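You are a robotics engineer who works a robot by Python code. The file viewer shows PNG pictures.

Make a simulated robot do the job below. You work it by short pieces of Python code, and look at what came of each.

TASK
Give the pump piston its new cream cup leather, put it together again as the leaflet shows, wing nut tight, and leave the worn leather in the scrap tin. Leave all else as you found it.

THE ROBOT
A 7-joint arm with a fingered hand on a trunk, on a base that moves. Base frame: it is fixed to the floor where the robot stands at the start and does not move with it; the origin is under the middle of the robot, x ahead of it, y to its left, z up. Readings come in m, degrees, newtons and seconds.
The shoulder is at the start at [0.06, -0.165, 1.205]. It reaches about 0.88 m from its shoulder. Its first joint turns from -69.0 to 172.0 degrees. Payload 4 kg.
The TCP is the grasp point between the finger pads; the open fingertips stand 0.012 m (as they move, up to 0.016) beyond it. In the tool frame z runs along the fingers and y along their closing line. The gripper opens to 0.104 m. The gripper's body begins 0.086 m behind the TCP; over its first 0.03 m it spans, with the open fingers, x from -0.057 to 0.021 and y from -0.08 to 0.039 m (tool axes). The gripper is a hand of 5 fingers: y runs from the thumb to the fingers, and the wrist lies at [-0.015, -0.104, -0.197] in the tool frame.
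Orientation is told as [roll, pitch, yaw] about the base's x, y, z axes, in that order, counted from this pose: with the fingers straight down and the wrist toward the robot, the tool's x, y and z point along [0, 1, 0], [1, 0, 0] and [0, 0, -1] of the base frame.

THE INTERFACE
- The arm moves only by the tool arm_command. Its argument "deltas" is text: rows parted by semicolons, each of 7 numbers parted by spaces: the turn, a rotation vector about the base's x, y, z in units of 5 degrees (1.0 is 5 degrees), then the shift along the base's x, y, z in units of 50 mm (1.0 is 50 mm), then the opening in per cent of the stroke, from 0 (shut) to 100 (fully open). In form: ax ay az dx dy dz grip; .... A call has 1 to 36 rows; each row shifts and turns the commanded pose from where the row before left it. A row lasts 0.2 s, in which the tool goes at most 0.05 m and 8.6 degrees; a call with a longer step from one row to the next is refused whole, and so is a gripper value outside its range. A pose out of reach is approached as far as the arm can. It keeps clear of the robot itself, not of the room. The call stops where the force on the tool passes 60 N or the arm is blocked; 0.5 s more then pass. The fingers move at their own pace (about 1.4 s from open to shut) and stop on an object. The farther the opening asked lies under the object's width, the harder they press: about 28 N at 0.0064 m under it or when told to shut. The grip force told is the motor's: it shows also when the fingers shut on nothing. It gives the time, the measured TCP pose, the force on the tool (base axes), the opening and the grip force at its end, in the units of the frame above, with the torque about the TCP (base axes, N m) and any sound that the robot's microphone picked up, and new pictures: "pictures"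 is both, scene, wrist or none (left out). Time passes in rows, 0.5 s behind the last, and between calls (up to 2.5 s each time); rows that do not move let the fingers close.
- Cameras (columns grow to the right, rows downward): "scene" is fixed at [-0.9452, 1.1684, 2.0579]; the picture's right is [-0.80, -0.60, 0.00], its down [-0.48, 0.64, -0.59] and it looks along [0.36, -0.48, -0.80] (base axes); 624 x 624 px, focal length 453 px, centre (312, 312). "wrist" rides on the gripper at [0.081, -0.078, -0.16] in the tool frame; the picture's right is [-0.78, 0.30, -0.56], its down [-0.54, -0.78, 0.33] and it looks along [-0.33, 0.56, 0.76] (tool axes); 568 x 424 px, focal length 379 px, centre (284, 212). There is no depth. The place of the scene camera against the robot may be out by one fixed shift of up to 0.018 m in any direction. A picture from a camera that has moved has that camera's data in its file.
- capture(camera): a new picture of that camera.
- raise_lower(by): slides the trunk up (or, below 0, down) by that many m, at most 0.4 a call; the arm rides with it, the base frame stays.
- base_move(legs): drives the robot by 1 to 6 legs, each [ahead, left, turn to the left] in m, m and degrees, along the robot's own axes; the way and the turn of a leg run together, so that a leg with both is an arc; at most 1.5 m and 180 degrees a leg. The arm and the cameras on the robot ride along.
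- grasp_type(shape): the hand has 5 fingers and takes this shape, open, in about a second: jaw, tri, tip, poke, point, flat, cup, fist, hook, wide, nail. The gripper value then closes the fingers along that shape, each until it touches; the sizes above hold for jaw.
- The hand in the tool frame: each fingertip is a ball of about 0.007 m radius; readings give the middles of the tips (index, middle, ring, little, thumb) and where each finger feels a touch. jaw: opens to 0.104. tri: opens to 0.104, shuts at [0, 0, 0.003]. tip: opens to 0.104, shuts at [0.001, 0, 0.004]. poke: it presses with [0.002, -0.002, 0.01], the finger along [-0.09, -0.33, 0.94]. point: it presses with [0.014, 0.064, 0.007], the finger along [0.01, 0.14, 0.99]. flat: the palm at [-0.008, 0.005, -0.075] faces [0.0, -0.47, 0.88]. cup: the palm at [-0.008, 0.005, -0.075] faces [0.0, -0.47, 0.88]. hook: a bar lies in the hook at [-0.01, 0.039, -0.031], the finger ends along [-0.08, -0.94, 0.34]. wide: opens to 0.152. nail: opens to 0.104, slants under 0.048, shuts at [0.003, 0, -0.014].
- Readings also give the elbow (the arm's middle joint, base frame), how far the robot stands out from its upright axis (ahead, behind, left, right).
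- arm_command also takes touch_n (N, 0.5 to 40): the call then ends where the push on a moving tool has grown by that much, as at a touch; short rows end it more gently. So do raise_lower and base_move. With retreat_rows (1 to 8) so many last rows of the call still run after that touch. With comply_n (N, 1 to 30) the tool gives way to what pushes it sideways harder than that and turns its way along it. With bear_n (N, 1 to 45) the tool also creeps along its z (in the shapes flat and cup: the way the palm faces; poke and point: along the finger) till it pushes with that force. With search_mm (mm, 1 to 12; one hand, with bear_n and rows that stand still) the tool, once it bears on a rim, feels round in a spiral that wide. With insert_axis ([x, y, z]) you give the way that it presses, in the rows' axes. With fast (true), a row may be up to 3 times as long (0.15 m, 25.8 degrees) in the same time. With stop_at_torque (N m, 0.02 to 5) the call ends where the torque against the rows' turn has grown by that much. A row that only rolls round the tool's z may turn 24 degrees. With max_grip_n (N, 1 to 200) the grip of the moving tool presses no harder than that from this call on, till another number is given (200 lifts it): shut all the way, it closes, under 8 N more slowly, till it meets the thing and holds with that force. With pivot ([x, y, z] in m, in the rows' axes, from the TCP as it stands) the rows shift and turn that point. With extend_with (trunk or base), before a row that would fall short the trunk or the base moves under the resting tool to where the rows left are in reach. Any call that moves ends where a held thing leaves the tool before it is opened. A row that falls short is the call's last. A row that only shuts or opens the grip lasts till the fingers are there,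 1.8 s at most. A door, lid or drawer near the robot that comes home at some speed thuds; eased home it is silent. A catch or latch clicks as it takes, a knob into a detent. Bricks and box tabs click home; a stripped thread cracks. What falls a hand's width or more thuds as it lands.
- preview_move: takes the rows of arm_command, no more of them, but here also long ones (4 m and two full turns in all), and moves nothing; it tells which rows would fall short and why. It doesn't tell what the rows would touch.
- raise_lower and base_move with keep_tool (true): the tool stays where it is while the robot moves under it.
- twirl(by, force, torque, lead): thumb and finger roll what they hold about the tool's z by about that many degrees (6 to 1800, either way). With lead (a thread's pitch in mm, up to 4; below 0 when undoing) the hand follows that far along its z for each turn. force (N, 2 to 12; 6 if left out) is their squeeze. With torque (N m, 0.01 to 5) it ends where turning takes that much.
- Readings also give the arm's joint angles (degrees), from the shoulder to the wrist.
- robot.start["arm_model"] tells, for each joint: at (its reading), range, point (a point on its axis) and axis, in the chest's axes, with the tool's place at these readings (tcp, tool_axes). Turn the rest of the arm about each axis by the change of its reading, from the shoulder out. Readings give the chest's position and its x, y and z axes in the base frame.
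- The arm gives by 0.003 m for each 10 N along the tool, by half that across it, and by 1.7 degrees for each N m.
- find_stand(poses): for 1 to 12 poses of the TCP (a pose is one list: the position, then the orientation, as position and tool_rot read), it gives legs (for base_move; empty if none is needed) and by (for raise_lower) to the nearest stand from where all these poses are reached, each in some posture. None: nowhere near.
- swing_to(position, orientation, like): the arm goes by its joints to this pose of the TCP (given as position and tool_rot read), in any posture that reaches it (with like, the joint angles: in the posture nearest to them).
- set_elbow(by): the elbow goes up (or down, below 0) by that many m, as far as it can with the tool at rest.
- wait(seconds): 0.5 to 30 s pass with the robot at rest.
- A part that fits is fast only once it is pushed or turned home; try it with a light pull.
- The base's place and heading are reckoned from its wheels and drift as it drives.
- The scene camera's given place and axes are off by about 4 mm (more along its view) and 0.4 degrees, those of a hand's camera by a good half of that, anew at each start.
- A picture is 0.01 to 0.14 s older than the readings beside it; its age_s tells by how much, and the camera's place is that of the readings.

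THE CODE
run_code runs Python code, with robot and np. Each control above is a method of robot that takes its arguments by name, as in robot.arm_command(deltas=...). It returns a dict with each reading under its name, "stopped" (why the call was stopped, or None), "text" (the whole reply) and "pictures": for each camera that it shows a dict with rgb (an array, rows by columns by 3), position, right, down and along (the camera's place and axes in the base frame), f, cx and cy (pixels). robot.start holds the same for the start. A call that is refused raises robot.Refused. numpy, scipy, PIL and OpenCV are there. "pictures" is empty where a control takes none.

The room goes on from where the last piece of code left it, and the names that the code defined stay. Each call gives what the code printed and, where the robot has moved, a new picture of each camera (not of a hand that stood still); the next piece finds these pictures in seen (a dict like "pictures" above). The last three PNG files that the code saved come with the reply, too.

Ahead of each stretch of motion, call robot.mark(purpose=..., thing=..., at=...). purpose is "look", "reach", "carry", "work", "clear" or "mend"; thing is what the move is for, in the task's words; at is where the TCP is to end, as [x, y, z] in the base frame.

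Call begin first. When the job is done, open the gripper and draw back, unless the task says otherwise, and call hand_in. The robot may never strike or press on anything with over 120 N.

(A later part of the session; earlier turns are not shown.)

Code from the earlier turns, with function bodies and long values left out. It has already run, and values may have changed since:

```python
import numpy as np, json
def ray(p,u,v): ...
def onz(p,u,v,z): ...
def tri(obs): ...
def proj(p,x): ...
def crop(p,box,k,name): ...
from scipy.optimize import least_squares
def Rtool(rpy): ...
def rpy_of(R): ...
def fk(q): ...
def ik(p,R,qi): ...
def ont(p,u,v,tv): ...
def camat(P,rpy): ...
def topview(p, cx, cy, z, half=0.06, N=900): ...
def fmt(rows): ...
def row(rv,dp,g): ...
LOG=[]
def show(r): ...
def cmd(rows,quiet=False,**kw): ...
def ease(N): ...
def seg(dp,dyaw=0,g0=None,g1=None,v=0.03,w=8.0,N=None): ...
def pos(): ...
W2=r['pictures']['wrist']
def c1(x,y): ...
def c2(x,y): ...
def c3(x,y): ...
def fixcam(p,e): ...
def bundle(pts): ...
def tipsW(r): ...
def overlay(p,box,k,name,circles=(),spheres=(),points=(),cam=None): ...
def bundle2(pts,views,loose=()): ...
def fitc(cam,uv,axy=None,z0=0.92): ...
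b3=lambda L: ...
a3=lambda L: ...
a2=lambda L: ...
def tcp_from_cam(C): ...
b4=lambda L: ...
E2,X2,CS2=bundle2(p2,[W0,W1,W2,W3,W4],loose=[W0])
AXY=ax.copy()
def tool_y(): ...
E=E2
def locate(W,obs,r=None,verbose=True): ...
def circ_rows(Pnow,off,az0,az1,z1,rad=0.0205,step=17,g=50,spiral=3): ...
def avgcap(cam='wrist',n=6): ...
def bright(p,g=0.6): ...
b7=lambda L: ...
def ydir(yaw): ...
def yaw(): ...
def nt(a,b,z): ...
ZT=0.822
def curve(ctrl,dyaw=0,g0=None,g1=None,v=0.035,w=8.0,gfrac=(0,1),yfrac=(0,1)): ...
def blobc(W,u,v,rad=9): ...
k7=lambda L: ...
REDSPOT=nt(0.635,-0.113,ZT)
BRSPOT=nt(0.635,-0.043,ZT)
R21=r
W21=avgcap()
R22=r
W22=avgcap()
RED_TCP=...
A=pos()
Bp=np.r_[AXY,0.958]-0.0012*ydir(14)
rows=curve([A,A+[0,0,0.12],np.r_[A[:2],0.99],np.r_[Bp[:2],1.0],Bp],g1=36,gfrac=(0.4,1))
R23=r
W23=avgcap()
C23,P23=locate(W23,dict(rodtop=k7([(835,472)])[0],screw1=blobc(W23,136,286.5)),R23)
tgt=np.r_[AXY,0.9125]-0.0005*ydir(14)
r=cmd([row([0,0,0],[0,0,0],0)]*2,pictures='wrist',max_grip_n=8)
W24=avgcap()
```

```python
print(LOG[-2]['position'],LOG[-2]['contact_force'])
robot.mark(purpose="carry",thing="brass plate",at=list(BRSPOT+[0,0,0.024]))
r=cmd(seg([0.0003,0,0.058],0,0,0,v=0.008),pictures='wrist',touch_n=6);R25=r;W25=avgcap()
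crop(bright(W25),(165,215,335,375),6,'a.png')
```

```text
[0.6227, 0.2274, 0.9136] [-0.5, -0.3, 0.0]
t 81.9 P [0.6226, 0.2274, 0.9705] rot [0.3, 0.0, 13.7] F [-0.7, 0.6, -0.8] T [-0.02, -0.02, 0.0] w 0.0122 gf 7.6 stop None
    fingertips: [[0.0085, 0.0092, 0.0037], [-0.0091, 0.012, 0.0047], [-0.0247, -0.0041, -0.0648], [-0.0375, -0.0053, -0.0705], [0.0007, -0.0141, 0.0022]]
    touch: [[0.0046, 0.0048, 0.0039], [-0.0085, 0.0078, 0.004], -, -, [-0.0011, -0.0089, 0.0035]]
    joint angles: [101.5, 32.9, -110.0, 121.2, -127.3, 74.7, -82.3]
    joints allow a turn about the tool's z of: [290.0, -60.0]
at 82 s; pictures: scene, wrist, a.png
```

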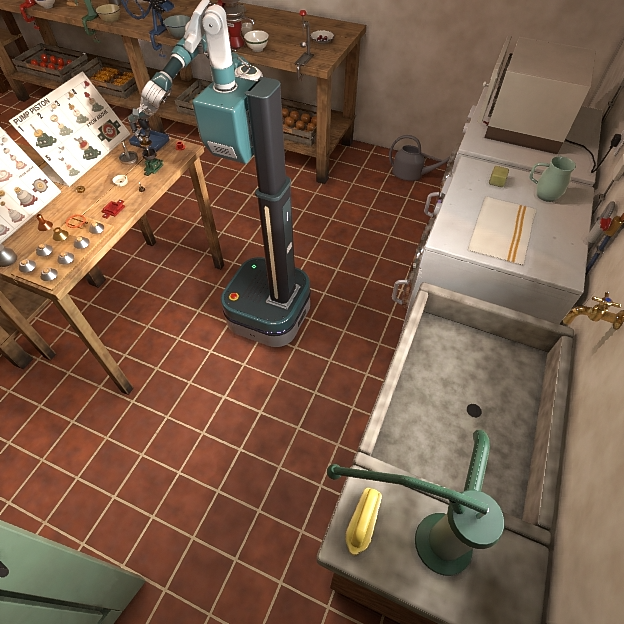

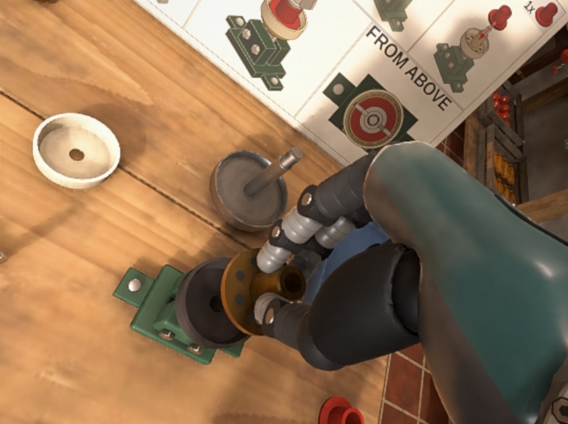

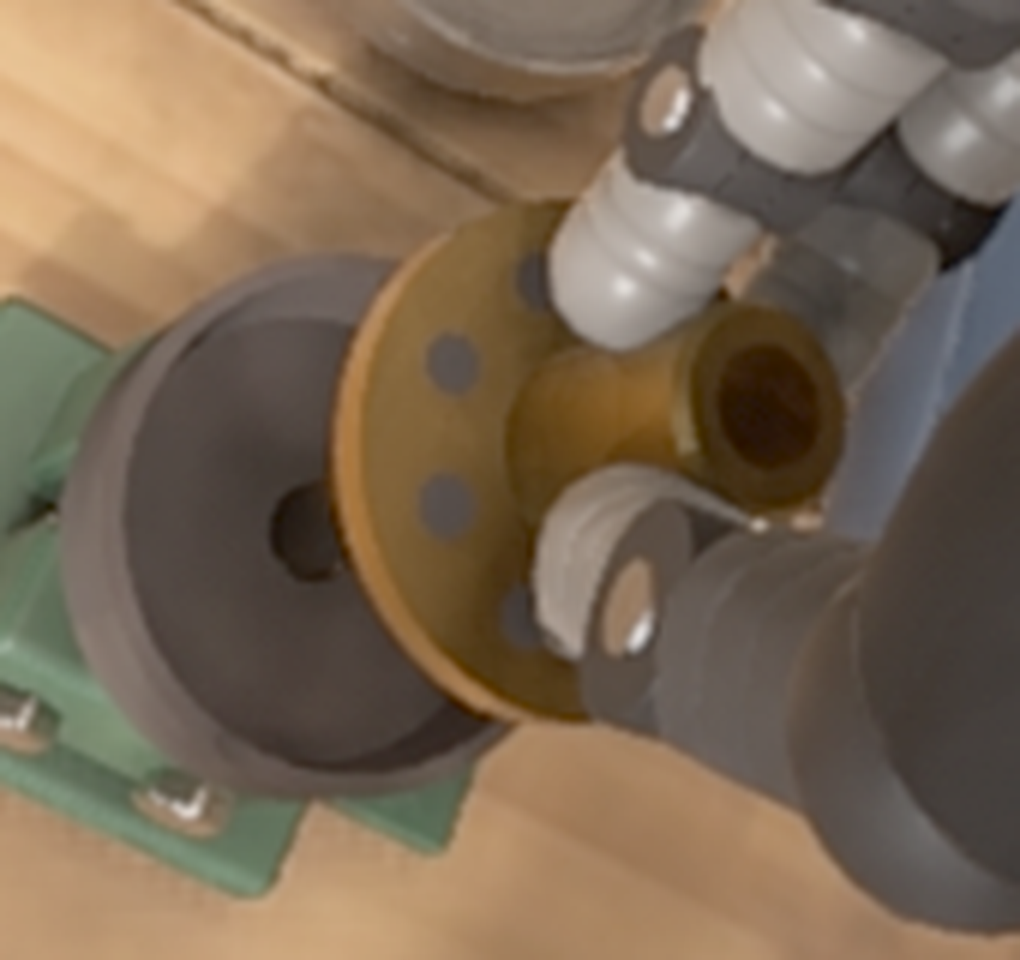

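```python
A=pos();Bp=BRSPOT+[0,0,0.036]
rows=curve([A,np.r_[Bp[:2],A[2]+0.015],np.r_[Bp[:2],A[2]],Bp],v=0.03)
r=cmd(rows,quiet=True)
r=cmd(seg([0,0,-0.018],0,N=8),touch_n=2,pictures='wrist');R26=r;W26=avgcap()
crop(bright(W26),(195,215,345,365),7,'a.png')
```

```text
t 85.8 P [0.6264, 0.1153, 0.8472] rot [0.3, 0.0, 13.7] F [0.2, 1.0, 0.5] T [0.03, 0.0, -0.02] w 0.0105 gf 7.6 stop stopped in row 7: the force on the tool changed by as much as was asked; the commanded pose now lies on the row's line, as far along as the tool got
    fingertips: [[0.0091, 0.0084, 0.004], [-0.0091, 0.012, 0.0047], [-0.0247, -0.0041, -0.0648], [-0.0375, -0.0053, -0.0705], [0.0, -0.0145, 0.0026]]
    touch: [[0.0052, 0.005, 0.004], [-0.0079, 0.0079, 0.0041], -, -, [-0.001, -0.0093, 0.0021]]
    joint angles: [87.8, 50.2, -120.1, 123.5, -151.6, 63.3, -82.7]
    joints allow a turn about the tool's z of: [300.0, -50.0]
    stopped in row 7: the force on the tool changed by as much as was asked; the commanded pose now lies on the row's line, as far along as the tool got
at 86 s; pictures: scene, wrist, a.png
```

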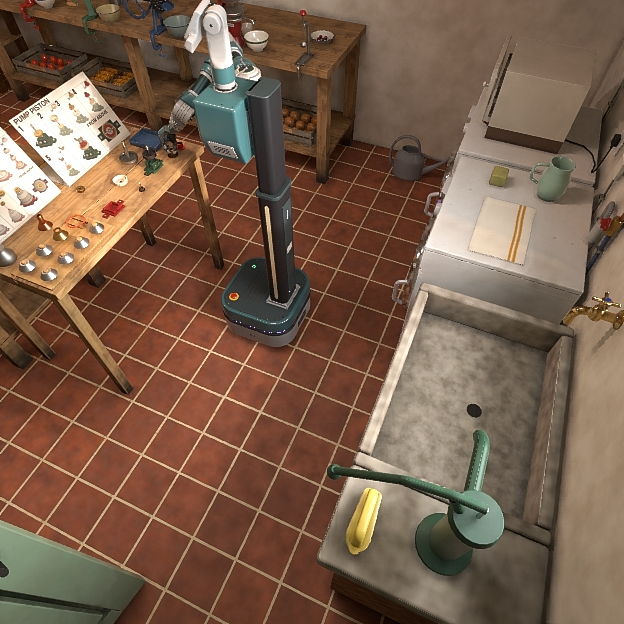

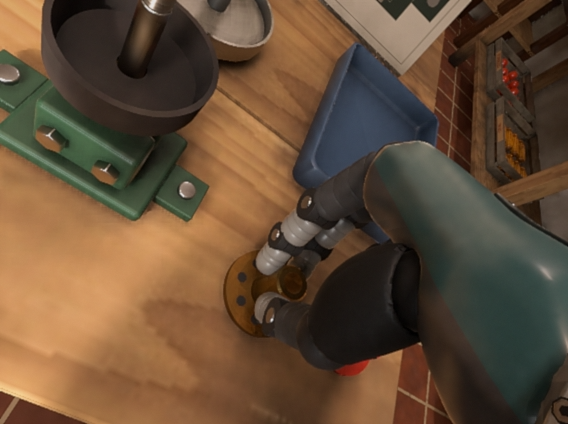

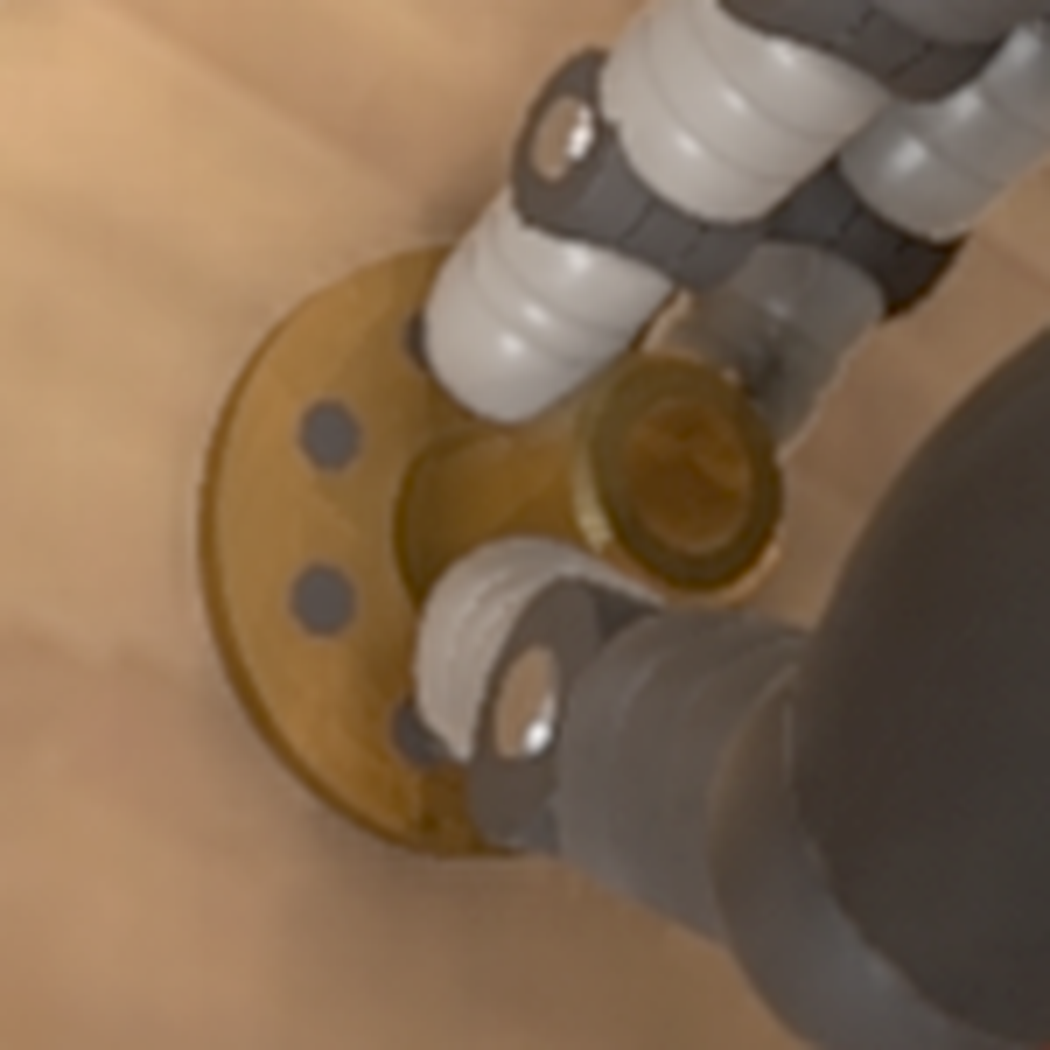

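```python
robot.mark(purpose="clear",thing="brass plate",at=list(pos()+[0,0,0.03]))
r=cmd([row([0,0,0],[0,0,0],34)],pictures='wrist',quiet=True);R27=r;W27=avgcap()
BR_TCP=(np.array(R26['position'])+np.array(R27['position'])+tcp_from_cam(fixcam(W26,E))[0]+tcp_from_cam(fixcam(W27,E))[0])/4;print(BR_TCP)
robot.mark(purpose="reach",thing="worn leather",at=[0.626,0.227,0.8965])
A=pos();Bp=np.r_[AXY,0.94]
rows=curve([A,A+[0,0,0.12],np.r_[A[:2],0.985],np.r_[Bp[:2],0.99],Bp],g1=74,gfrac=(0.2,0.9),v=0.03)
print(np.cumsum(np.array(rows)[:,3:6]*0.05,0)+A)
r=cmd(rows,pictures='wrist');R28=r;W28=avgcap()
crop(bright(W27),(195,215,345,365),7,'a.png')
crop(bright(W28),(140,225,300,385),7,'b.png')
```

```text
[0.6266 0.1147 0.8472]
[[0.6263 0.1151 0.8615]
 [0.6263 0.1155 0.8903]
 [0.6263 0.1178 0.919 ]
 [0.6263 0.1255 0.9467]
 [0.6263 0.1446 0.9677]
 [0.6262 0.1722 0.9749]
 [0.6262 0.2005 0.9705]
 [0.6261 0.2232 0.9537]
 [0.6261 0.2269 0.94  ]]
t 89.8 P [0.6249, 0.2245, 0.939] rot [0.3, 0.1, 13.6] F [0.4, 0.1, -0.6] T [-0.01, 0.01, -0.04] w 0.0761 gf 0.0 stop None
    fingertips: [[0.008, 0.0459, 0.0046], [-0.0079, 0.044, 0.0042], [-0.0252, -0.0065, -0.056], [-0.0369, -0.0083, -0.0619], [-0.0005, -0.047, 0.0026]]
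    joint angles: [97.2, 32.6, -111.4, 119.8, -132.3, 73.6, -81.1]
    joints allow a turn about the tool's z of: [290.0, -50.0]
at 90 s; pictures: scene, wrist, a.png, b.png
```

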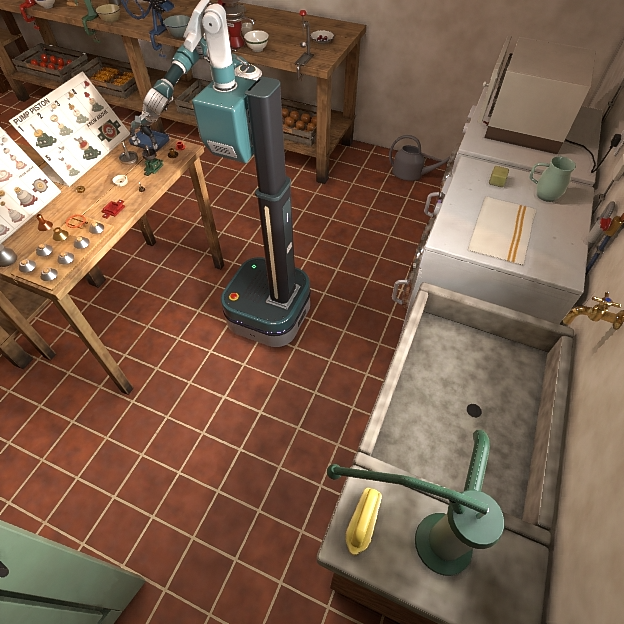

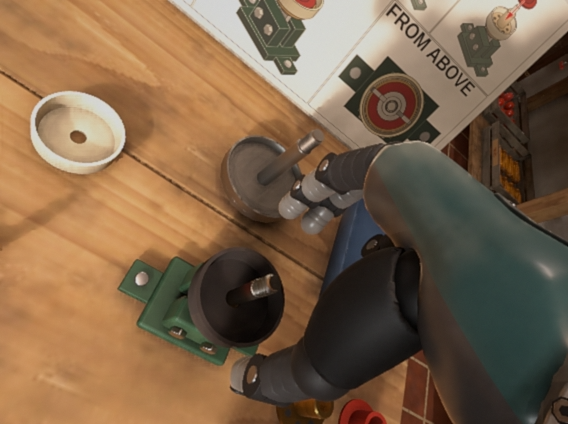

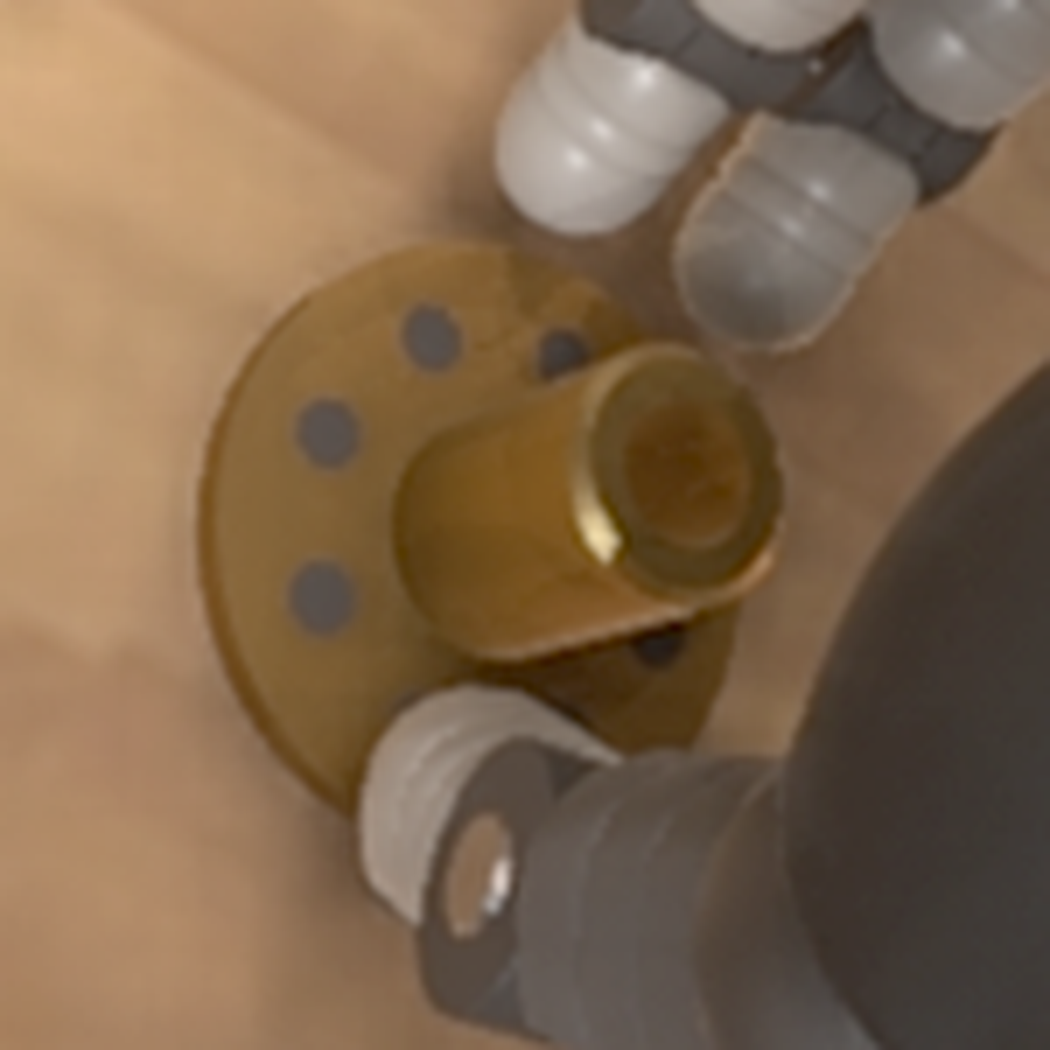

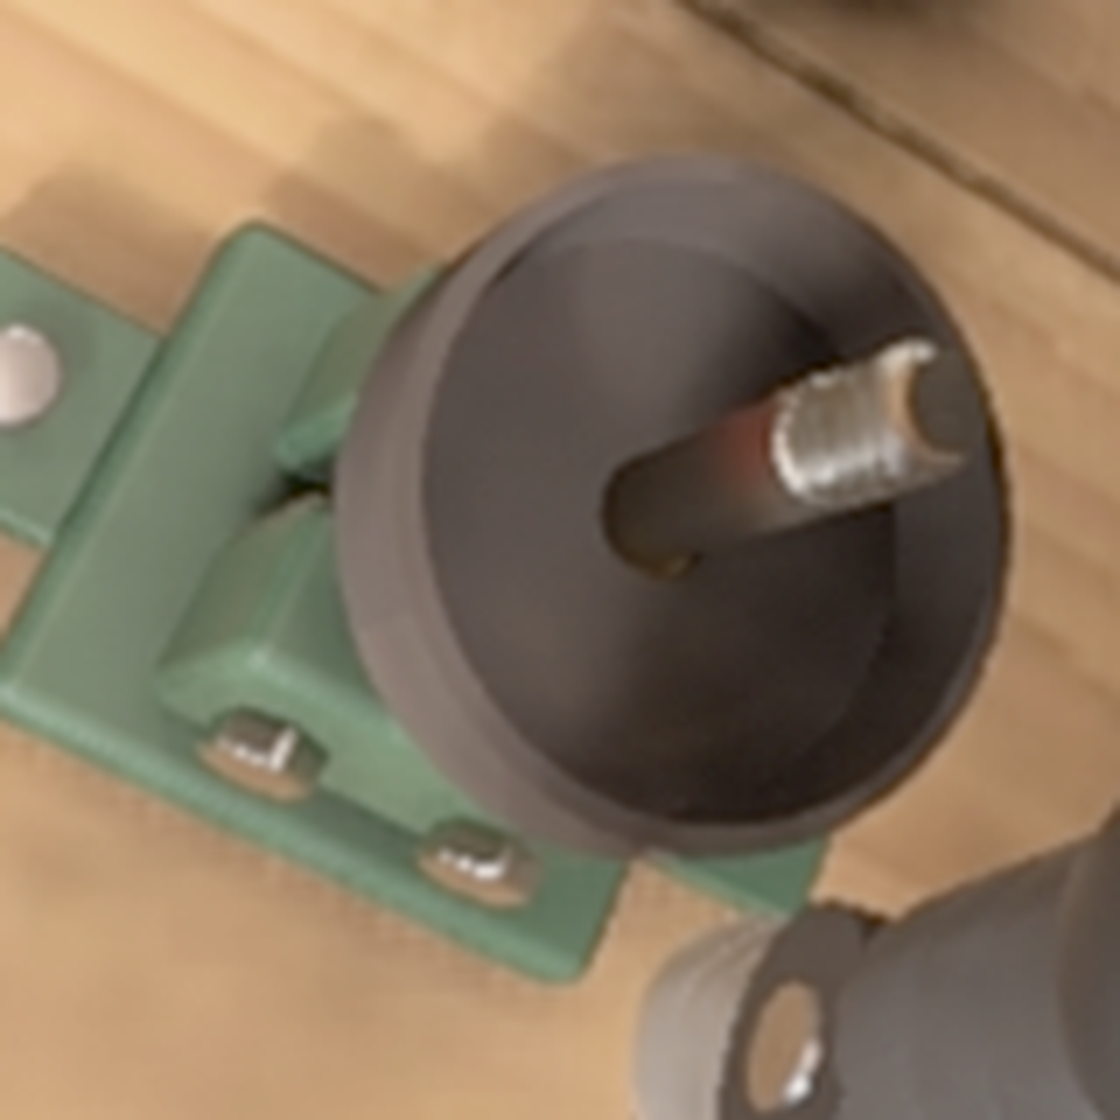

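```python
C28,P28=locate(W28,dict(rodtop=k7([(950,400)])[0],screw1=blobc(W28,142,278.5)),R28)
print('cup rim',fitc(C28,k7([(700,152),(850,215),(960,340),(1010,520),(960,715),(850,820),(720,857),(395,480),(450,290),(560,190)])))
print('cup foot',fitc(C28,k7([(335,500),(350,400),(365,640),(440,770),(540,845)])))
print('floor',fitc(C28,k7([(620,238),(740,265),(840,360),(895,560),(860,690),(540,245)])))
print('hole',fitc(C28,k7([(602,510),(620,470),(625,565),(665,583),(700,560)])))
print('thread start',fitc(C28,k7([(775,450),(790,400),(795,490),(825,500)])))
# tin corners (rim) from the view at the red valve
C21=fixcam(W21,E)
crop(bright(W21),(190,0,410,200),4,'a.png')
crop(W28,(15,80,140,185),8,'b.png')
tgt=np.r_[AXY,0.8965]-0.0003*ydir(14)
print(tgt-P28)
r=cmd(seg(tgt-P28,0,74,72,v=0.012),touch_n=4)
r=cmd([row([0,0,0],[0,0,0],0)]*2,pictures='wrist',max_grip_n=8);R29=r;W29=avgcap()
crop(bright(W29),(185,195,355,375),6,'c.png')
```

```text
corr [ 0.03 -0.   -0.02  0.07 -0.76  0.08] res [ 0.1 -0.3 -0.   0.2] TCP [0.626  0.2258 0.9399] [ 0.4 -0.1 13.6]
cup rim (array([0.8978, 0.0293]), np.float64(0.0009))
cup foot (array([0.8914, 0.0316]), np.float64(0.0002))
floor (array([0.8844, 0.0253]), np.float64(0.0009))
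hole (array([1.1012, 0.1147]), np.float64(0.0))
thread start (array([0.9152, 0.0044]), np.float64(0.0001))
[-0.0002  0.001  -0.0434]
t 91.9 P [0.626, 0.227, 0.8964] rot [0.3, 0.0, 13.7] F [0.1, -0.2, -0.4] T [0.0, 0.03, 0.01] w 0.0753 gf 0.1 stop None
    fingertips: [[0.008, 0.0459, 0.0046], [-0.0079, 0.044, 0.0042], [-0.0252, -0.0065, -0.056], [-0.0369, -0.0083, -0.0619], [0.0001, -0.0463, 0.0034]]
    joint angles: [92.2, 31.4, -113.8, 117.4, -138.6, 71.9, -78.7]
    joints allow a turn about the tool's z of: [290.0, -50.0]
t 93.8 P [0.6259, 0.227, 0.8964] rot [0.3, 0.0, 13.7] F [-0.3, 0.7, 0.1] T [0.01, 0.01, 0.02] w 0.0507 gf 8.3 stop None
    mean force: [0.05, -0.12, -0.01]
    fingertips: [[0.0094, 0.0313, 0.0035], [-0.0092, 0.032, 0.0039], [-0.0237, -0.0077, -0.0619], [-0.0356, -0.0083, -0.0665], [-0.0003, -0.0355, 0.0027]]
    touch: [[0.0063, 0.0271, 0.0042], [-0.0078, 0.0272, 0.0027], -, -, [-0.0005, -0.0303, 0.0031]]
    joint angles: [92.2, 31.4, -113.8, 117.5, -138.6, 71.9, -78.7]
    joints allow a turn about the tool's z of: [290.0, -50.0]
at 94 s; pictures: scene, wrist, a.png, b.png, c.png
```

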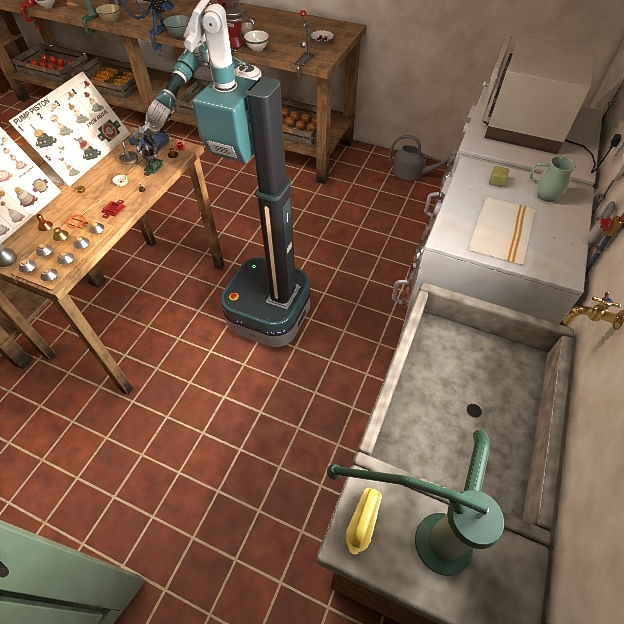

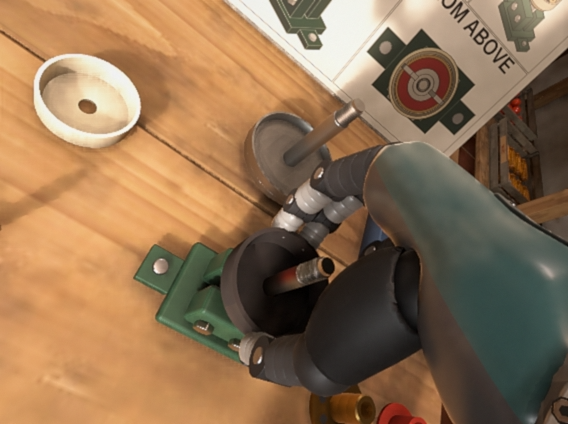

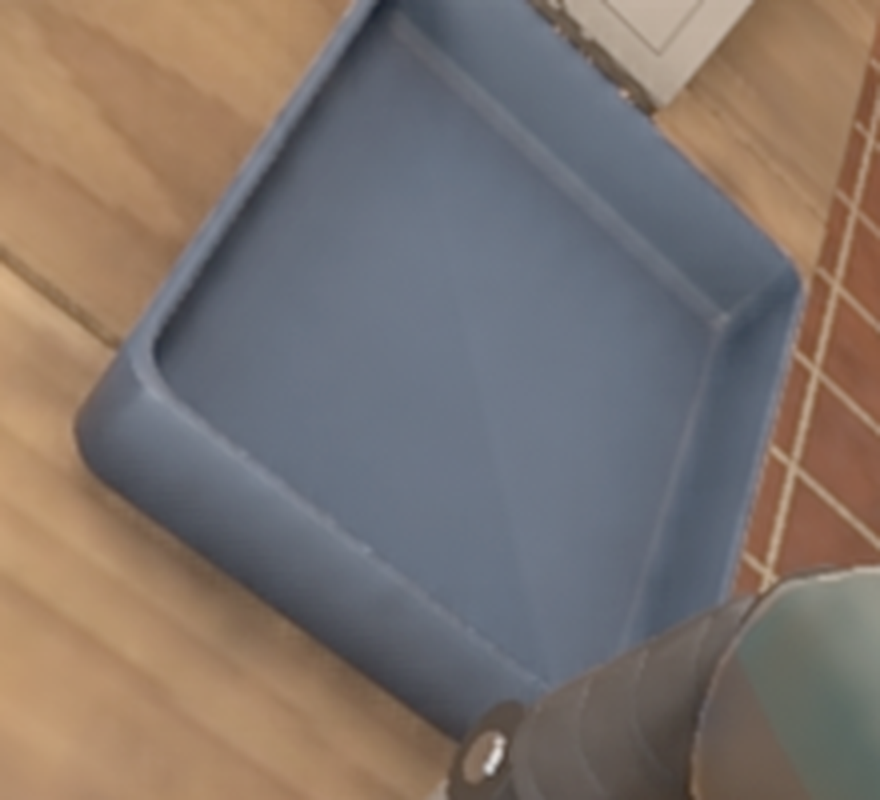

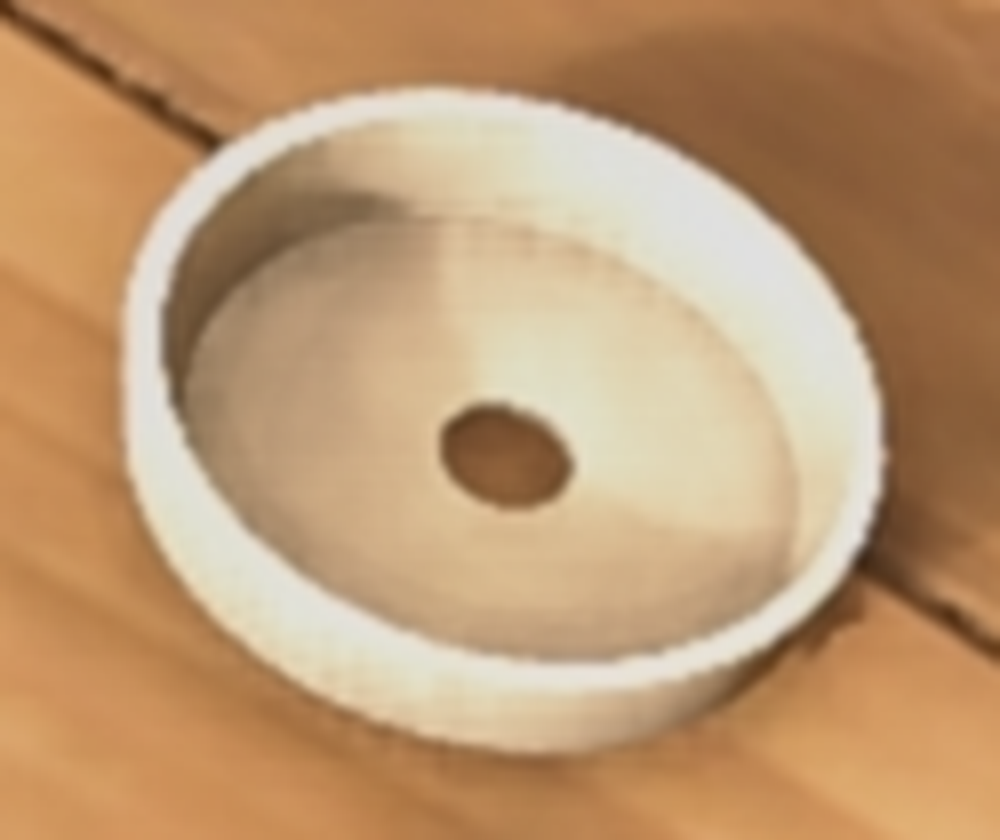

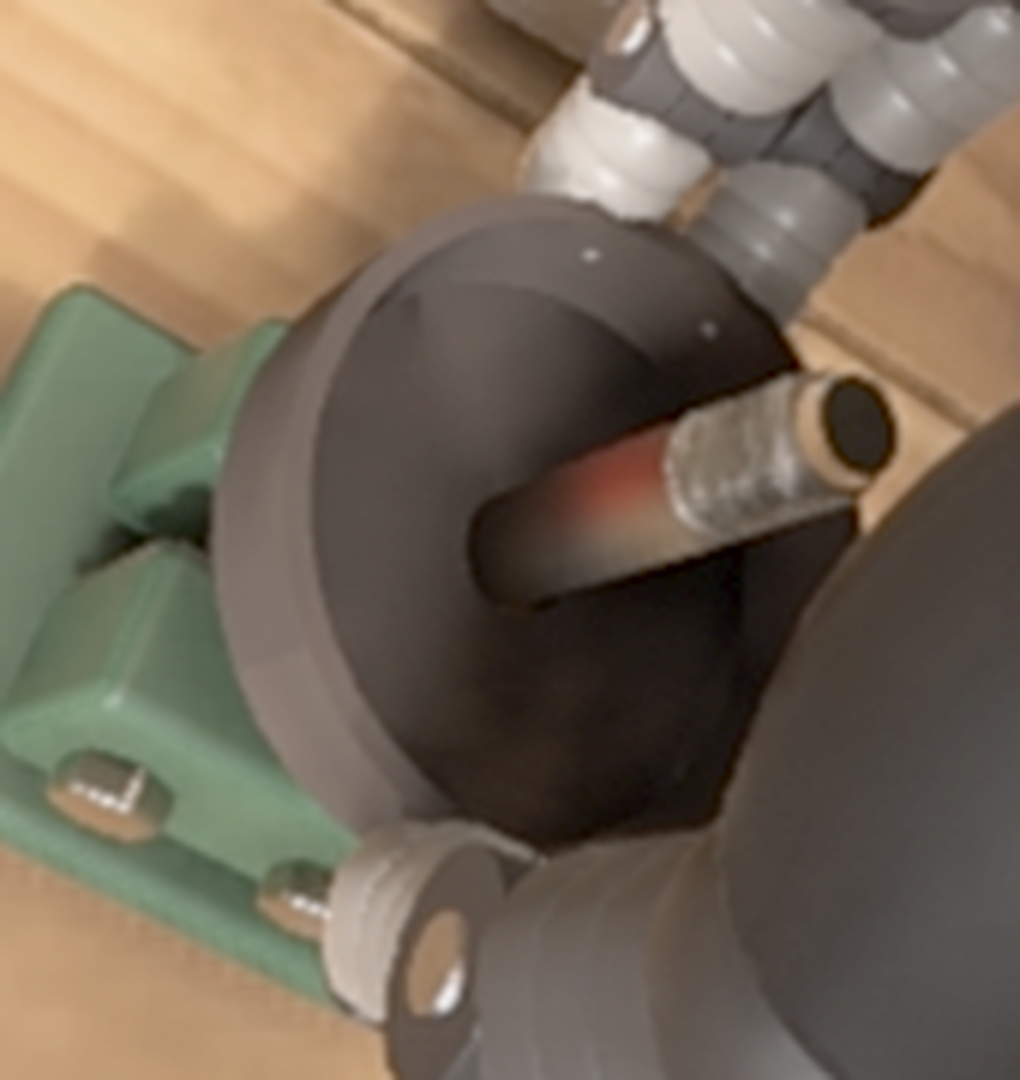

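```python
for z in (0.842,0.846,0.85):
    print(z,[onz(CS2[id(W2)],u,v,z).round(3).tolist() for u,v in ((23,100),(95,38),(218,130),(172,199))],[onz(C21,190+x/4,y/4,z).round(3).tolist() for x,y in ((140,375),(803,275))])
robot.mark(purpose="carry",thing="worn leather",at=[0.80,0.105,0.838])
r=cmd(seg([0,0,0.066],0,0,0,v=0.008),pictures='wrist',touch_n=6);R30=r;W30=avgcap()
crop(bright(W30),(165,215,335,375),6,'a.png')
```

```text
0.842 [[0.849, 0.17, 0.842], [0.871, 0.07, 0.842], [0.727, 0.037, 0.842], [0.706, 0.14, 0.842]] [[0.708, 0.139, 0.842], [0.88, 0.07, 0.842]]
0.846 [[0.847, 0.172, 0.846], [0.869, 0.073, 0.846], [0.727, 0.041, 0.846], [0.706, 0.142, 0.846]] [[0.704, 0.139, 0.846], [0.871, 0.071, 0.846]]
0.85 [[0.845, 0.174, 0.85], [0.867, 0.076, 0.85], [0.726, 0.044, 0.85], [0.705, 0.144, 0.85]] [[0.7, 0.138, 0.85], [0.863, 0.072, 0.85]]
t 97.0 P [0.6268, 0.2272, 0.9618] rot [0.2, 0.0, 13.7] F [0.6, 0.1, -0.1] T [0.04, -0.01, 0.0] w 0.0505 gf 8.0 stop None
    fingertips: [[0.0094, 0.0313, 0.0035], [-0.0092, 0.032, 0.0039], [-0.0252, -0.0051, -0.0653], [-0.0367, -0.0051, -0.0698], [-0.0003, -0.0355, 0.0027]]
    touch: [[0.0071, 0.0261, 0.0043], [-0.0078, 0.0271, 0.0035], -, -, [-0.001, -0.0299, 0.0031]]
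    joint angles: [99.1, 33.1, -109.2, 120.1, -129.1, 74.7, -83.1]
    joints allow a turn about the tool's z of: [290.0, -60.0]
at 97 s; pictures: scene, wrist, a.png
```

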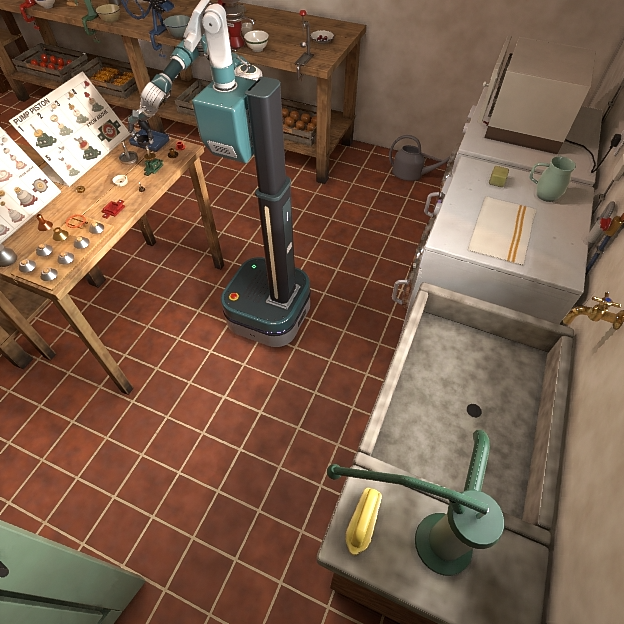

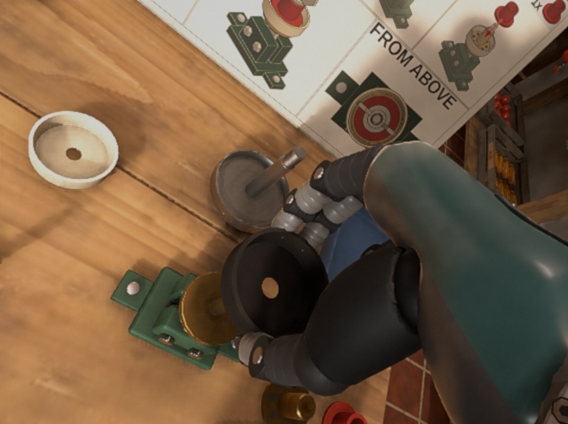

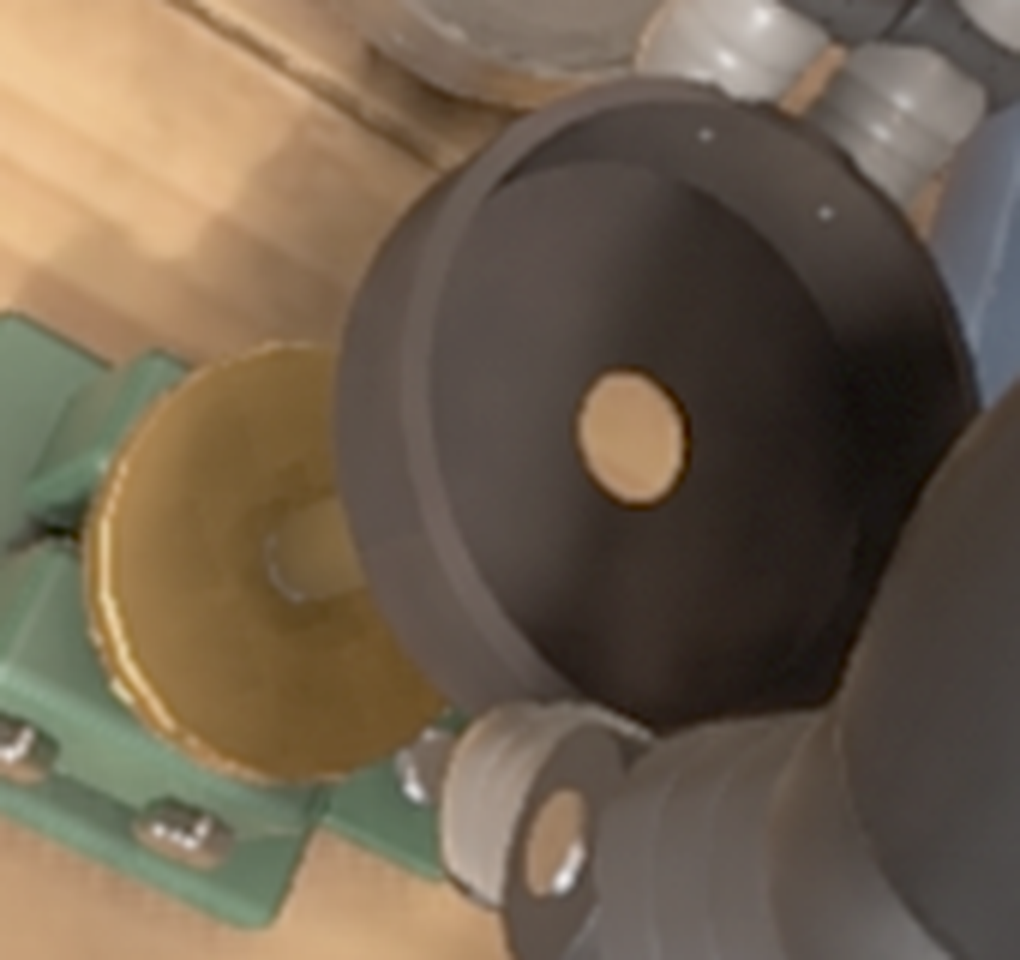

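```python
TIN=np.array([0.787,0.107,ZT])
robot.mark(purpose="carry",thing="worn leather",at=[0.787,0.107,0.84])
A=pos();Bp=TIN+[0,0,0.030]
rows=curve([A,np.r_[Bp[:2],A[2]+0.015],np.r_[Bp[:2],A[2]-0.02],Bp],v=0.035)
print(robot.preview_move(deltas=fmt(rows))['text'][:120])
r=cmd(rows,quiet=True)
r=cmd(seg([0,0,-0.02],0,N=8),touch_n=2,pictures='wrist');R31=r
```

```text
every row is in reach
fingertips at the last pose, as now bent (base frame): [[0.814, 0.123, 0.848], [0.82, 0.106, 0.848
t 101.4 P [0.7876, 0.107, 0.8382] rot [0.3, 0.0, 13.7] F [0.7, 0.2, -0.6] T [0.02, -0.05, -0.07] w 0.0507 gf 8.0 stop stopped in row 7: the force on the tool changed by as much as was asked; the commanded pose now lies on the row's line, as far along as the tool got
    fingertips: [[0.0087, 0.0302, 0.0039], [-0.0092, 0.032, 0.0039], [-0.024, -0.0043, -0.0653], [-0.0367, -0.0051, -0.0698], [0.0008, -0.0341, 0.0027]]
    touch: [[0.0069, 0.0268, 0.0038], [-0.0079, 0.027, 0.0035], -, -, [-0.0005, -0.0295, 0.0019]]
    joint angles: [86.2, 43.5, -114.2, 90.8, -133.9, 44.4, -106.2]
    joints allow a turn about the tool's z of: [130.0, -20.0]
    stopped in row 7: the force on the tool changed by as much as was asked; the commanded pose now lies on the row's line, as far along as the tool got
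at 101 s; pictures: scene, wrist
```

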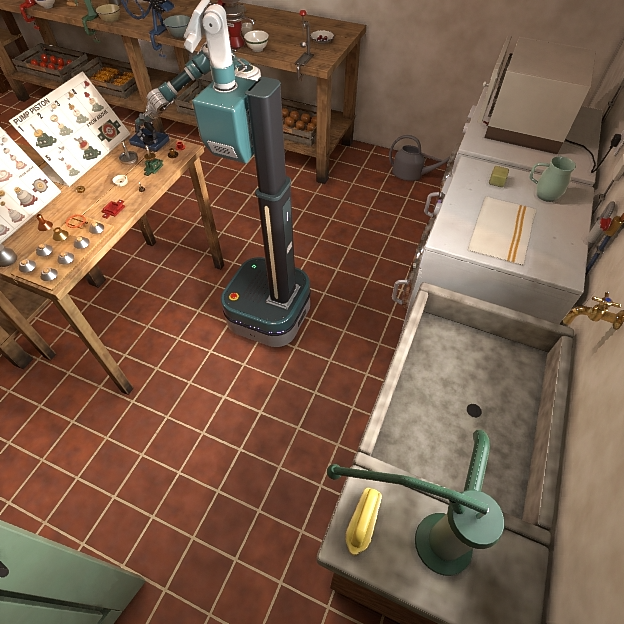

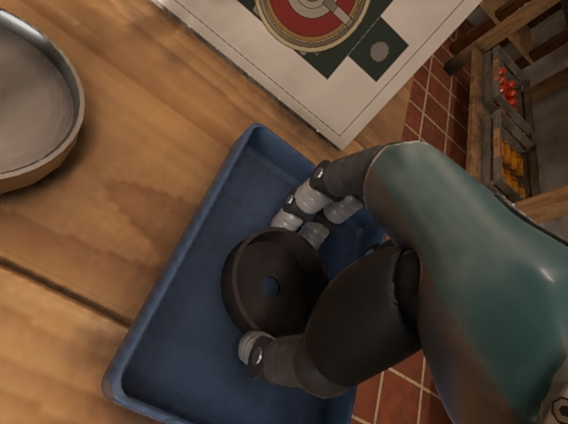

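```python
def fitfree(cam,uv,z):
    Q=np.array([onz(cam,u,v,z)[:2] for u,v in uv])
    rr=least_squares(lambda x:np.linalg.norm(Q-x[:2],axis=1)-x[2],np.r_[Q.mean(0),0.02],x_scale=0.001);return rr.x.round(4),np.abs(rr.fun).max().round(4)
e8=lambda L:[(15+x/8,80+y/8) for x,y in L]
for z in (0.836,0.838,0.84): print(z,'rim',fitfree(C28,e8([(440,85),(600,112),(780,225),(885,430),(850,570),(123,330),(160,200),(280,115)]),z))
for z in (0.822,0.824): print(z,'hole',fitfree(C28,e8([(440,450),(495,400),(555,425),(575,465),(520,510),(460,490)]),z),'foot',fitfree(C28,e8([(140,490),(230,630),(380,725),(550,753),(700,715)]),z))
CREAM=np.r_[fitfree(C28,e8([(440,85),(600,112),(780,225),(885,430),(850,570),(123,330),(160,200),(280,115)]),0.838)[0][:2],ZT]
robot.mark(purpose="clear",thing="worn leather",at=list(pos()+[0,0,0.05]))
r=cmd([row([0,0,0],[0,0,0],66)],quiet=True)
robot.mark(purpose="reach",thing="new cream cup leather",at=list(CREAM+[0,0,0.013]))
A=pos();Bp=CREAM+[0,0,0.06]
rows=curve([A,A+[0,0,0.13],np.r_[A[:2],1.0],np.r_[Bp[:2],1.02],np.r_[Bp[:2],0.98],Bp],g1=76,gfrac=(0.3,0.8),v=0.04)
print(np.cumsum(np.array(rows)[:,3:6]*0.05,0)+A)
```

```text
0.836 rim (array([0.6647, 0.3776, 0.0301]), np.float64(0.0002))
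0.838 rim (array([0.6637, 0.377 , 0.0299]), np.float64(0.0002))
0.84 rim (array([0.6626, 0.3763, 0.0297]), np.float64(0.0002))
0.822 hole (array([0.6649, 0.3778, 0.0056]), np.float64(0.0002)) foot (array([0.6631, 0.3769, 0.0281]), np.float64(0.0002))
0.824 hole (array([0.664 , 0.3772, 0.0056]), np.float64(0.0002)) foot (array([0.6621, 0.3762, 0.0279]), np.float64(0.0002))
[[0.7875 0.1075 0.8566]
 [0.7863 0.11   0.8952]
 [0.781  0.1215 0.9315]
 [0.7698 0.146  0.9589]
 [0.7552 0.1776 0.9757]
 [0.7396 0.2117 0.9852]
 [0.7235 0.2467 0.9895]
 [0.7074 0.2819 0.9893]
 [0.6914 0.3166 0.9835]
 [0.6766 0.349  0.9688]
 [0.6664 0.371  0.9394]
 [0.6638 0.3768 0.9014]
 [0.6637 0.377  0.882 ]]
at 103 s; pictures: scene, wrist
```

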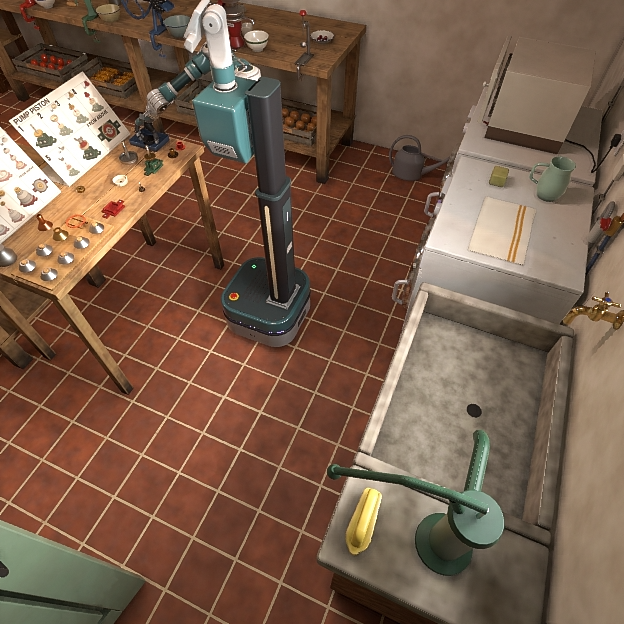

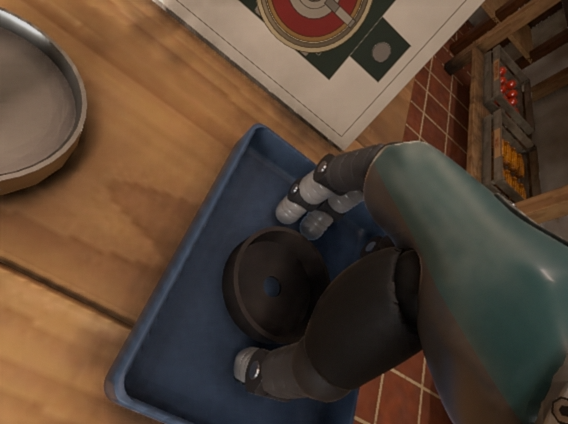

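```python
r=cmd(rows,pictures='wrist');R32=r;W32=avgcap()
crop(W32,(165,235,315,375),7,'a.png')
```

```text
t 105.9 P [0.6631, 0.3781, 0.8828] rot [0.2, 0.0, 13.7] F [-0.1, -0.6, 0.2] T [0.0, -0.01, 0.0] w 0.0782 gf 0.1 stop None
    fingertips: [[0.0095, 0.046, 0.0045], [-0.0093, 0.0475, 0.0038], [-0.0251, -0.0066, -0.056], [-0.0374, -0.0095, -0.0617], [0.0001, -0.0474, 0.0029]]
    joint angles: [89.9, 6.5, -111.3, 87.8, -129.3, 67.9, -83.2]
    joints allow a turn about the tool's z of: [90.0, -50.0]
at 106 s; pictures: scene, wrist, a.png
```

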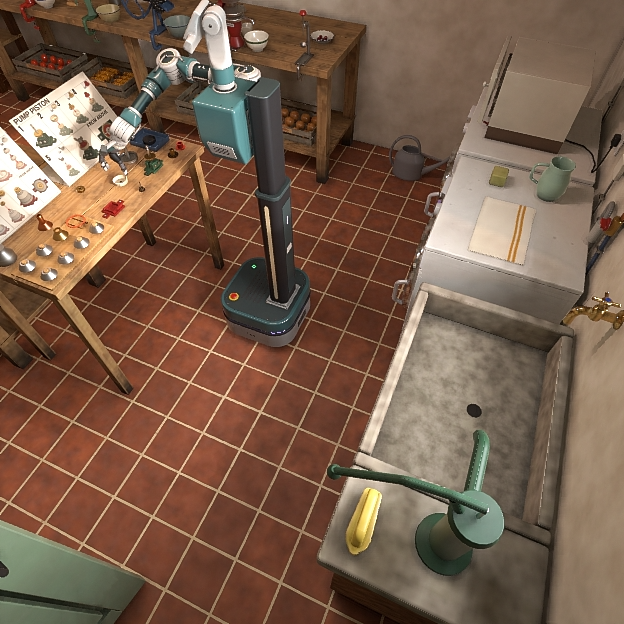

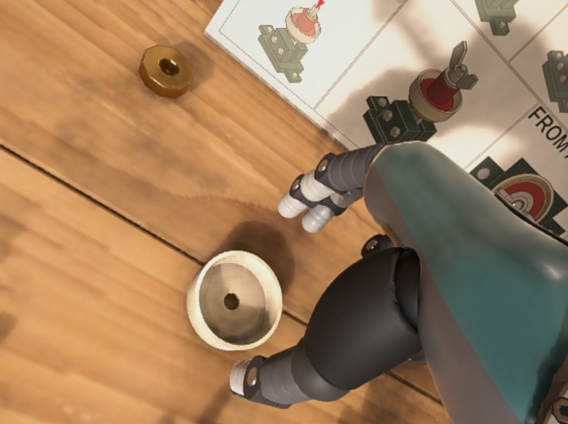

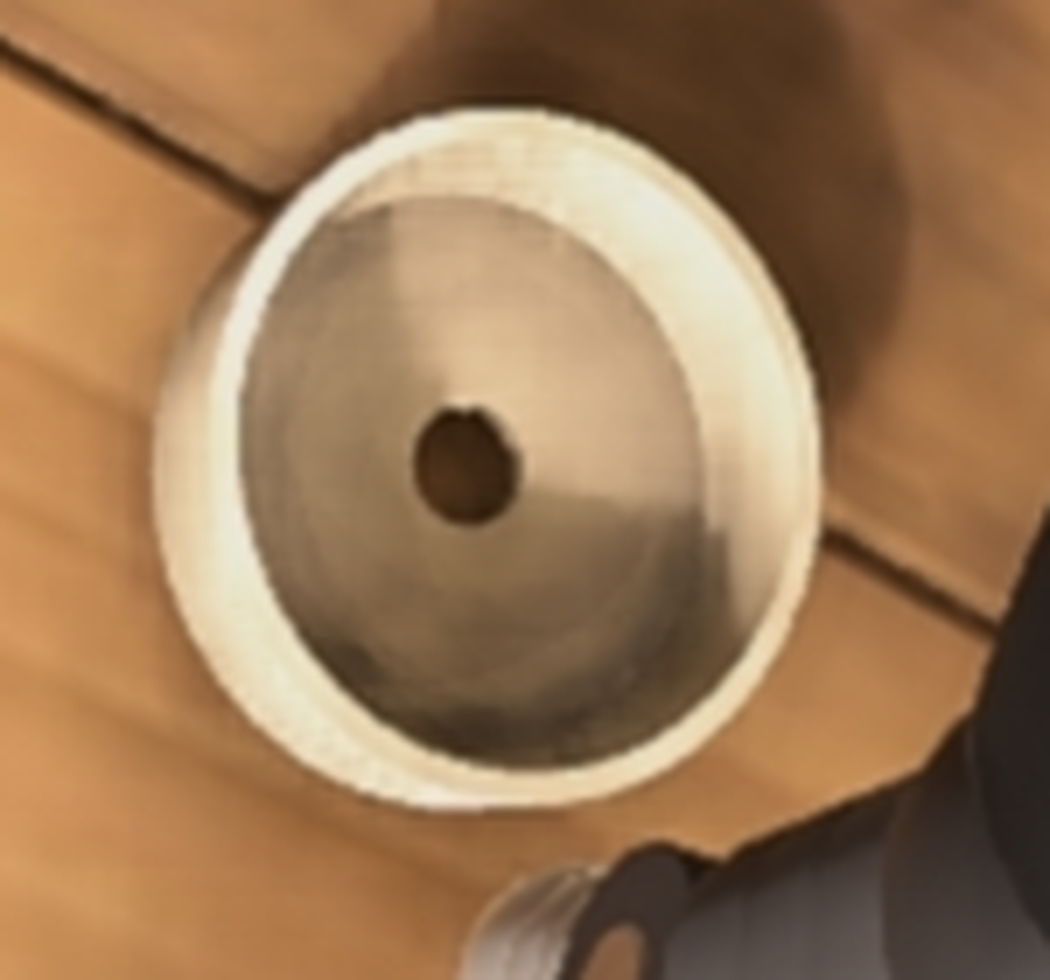

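```python
C32,P32=locate(W32,{},R32)
g7=lambda L:[(165+x/7,235+y/7) for x,y in L]
rim=g7([(510,106),(650,150),(770,295),(822,480),(780,655),(680,765),(540,808),(212,440),(250,260),(370,140)])
hole=g7([(413,465),(430,418),(470,403),(512,430),(524,475),(505,515),(470,527),(430,507)])
for z in (0.836,0.838,0.840): print(z,fitfree(C32,rim,z))
for z in (0.822,0.824): print(z,fitfree(C32,hole,z))
cc=(fitfree(C32,rim,0.838)[0][:2]+fitfree(C32,hole,0.824)[0][:2])/2
tgt=np.r_[cc,0.8352]+0.0008*ydir(14);print(tgt,tgt-P32)
r=cmd(seg(tgt-P32,0,76,72,v=0.012),touch_n=3)
r=cmd([row([0,0,0],[0,0,0],0)]*2,pictures='wrist',max_grip_n=8);R33=r;W33=avgcap()
crop(W33,(185,195,355,375),6,'a.png')
```

```text
corr [0. 0. 0. 0. 0. 0.] res [] TCP [0.6629 0.3782 0.8829] [ 0.2 -0.  13.7]
0.836 (array([0.6626, 0.377 , 0.0299]), np.float64(0.0008))
0.838 (array([0.6616, 0.3776, 0.0296]), np.float64(0.0008))
0.84 (array([0.6607, 0.3782, 0.0293]), np.float64(0.0008))
0.822 (array([0.6632, 0.3767, 0.0056]), np.float64(0.0001))
0.824 (array([0.6623, 0.3772, 0.0055]), np.float64(0.0001))
[0.6627 0.3776 0.8352] [-0.0002 -0.0006 -0.0477]
t 108.3 P [0.6629, 0.3758, 0.8336] rot [0.3, 0.0, 13.7] F [0.5, -0.3, 0.8] T [0.0, 0.03, 0.01] w 0.0756 gf 0.1 stop None
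    fingertips: [[0.0087, 0.0448, 0.003], [-0.0087, 0.0454, 0.0037], [-0.0251, -0.0066, -0.056], [-0.0374, -0.0095, -0.0617], [-0.0001, -0.046, 0.0031]]
    joint angles: [85.1, 5.2, -114.1, 84.1, -133.9, 64.8, -81.0]
    joints allow a turn about the tool's z of: [80.0, -50.0]
t 110.2 P [0.663, 0.3761, 0.8337] rot [0.3, 0.0, 13.7] F [-0.6, 0.5, 0.0] T [0.0, 0.02, -0.01] w 0.0502 gf 7.9 stop None
    mean force: [-0.11, -0.02, 0.06]
    fingertips: [[0.009, 0.0315, 0.0039], [-0.0083, 0.0324, 0.0045], [-0.0247, -0.0066, -0.0624], [-0.0363, -0.0067, -0.0662], [0.0001, -0.034, 0.0032]]
    touch: [[0.0081, 0.0272, 0.0044], [-0.0076, 0.0277, 0.0032], -, -, [-0.0011, -0.0285, 0.002]]
    joint angles: [85.0, 5.2, -114.1, 84.1, -133.9, 64.8, -81.1]
    joints allow a turn about the tool's z of: [80.0, -50.0]
at 110 s; pictures: scene, wrist, a.png
```

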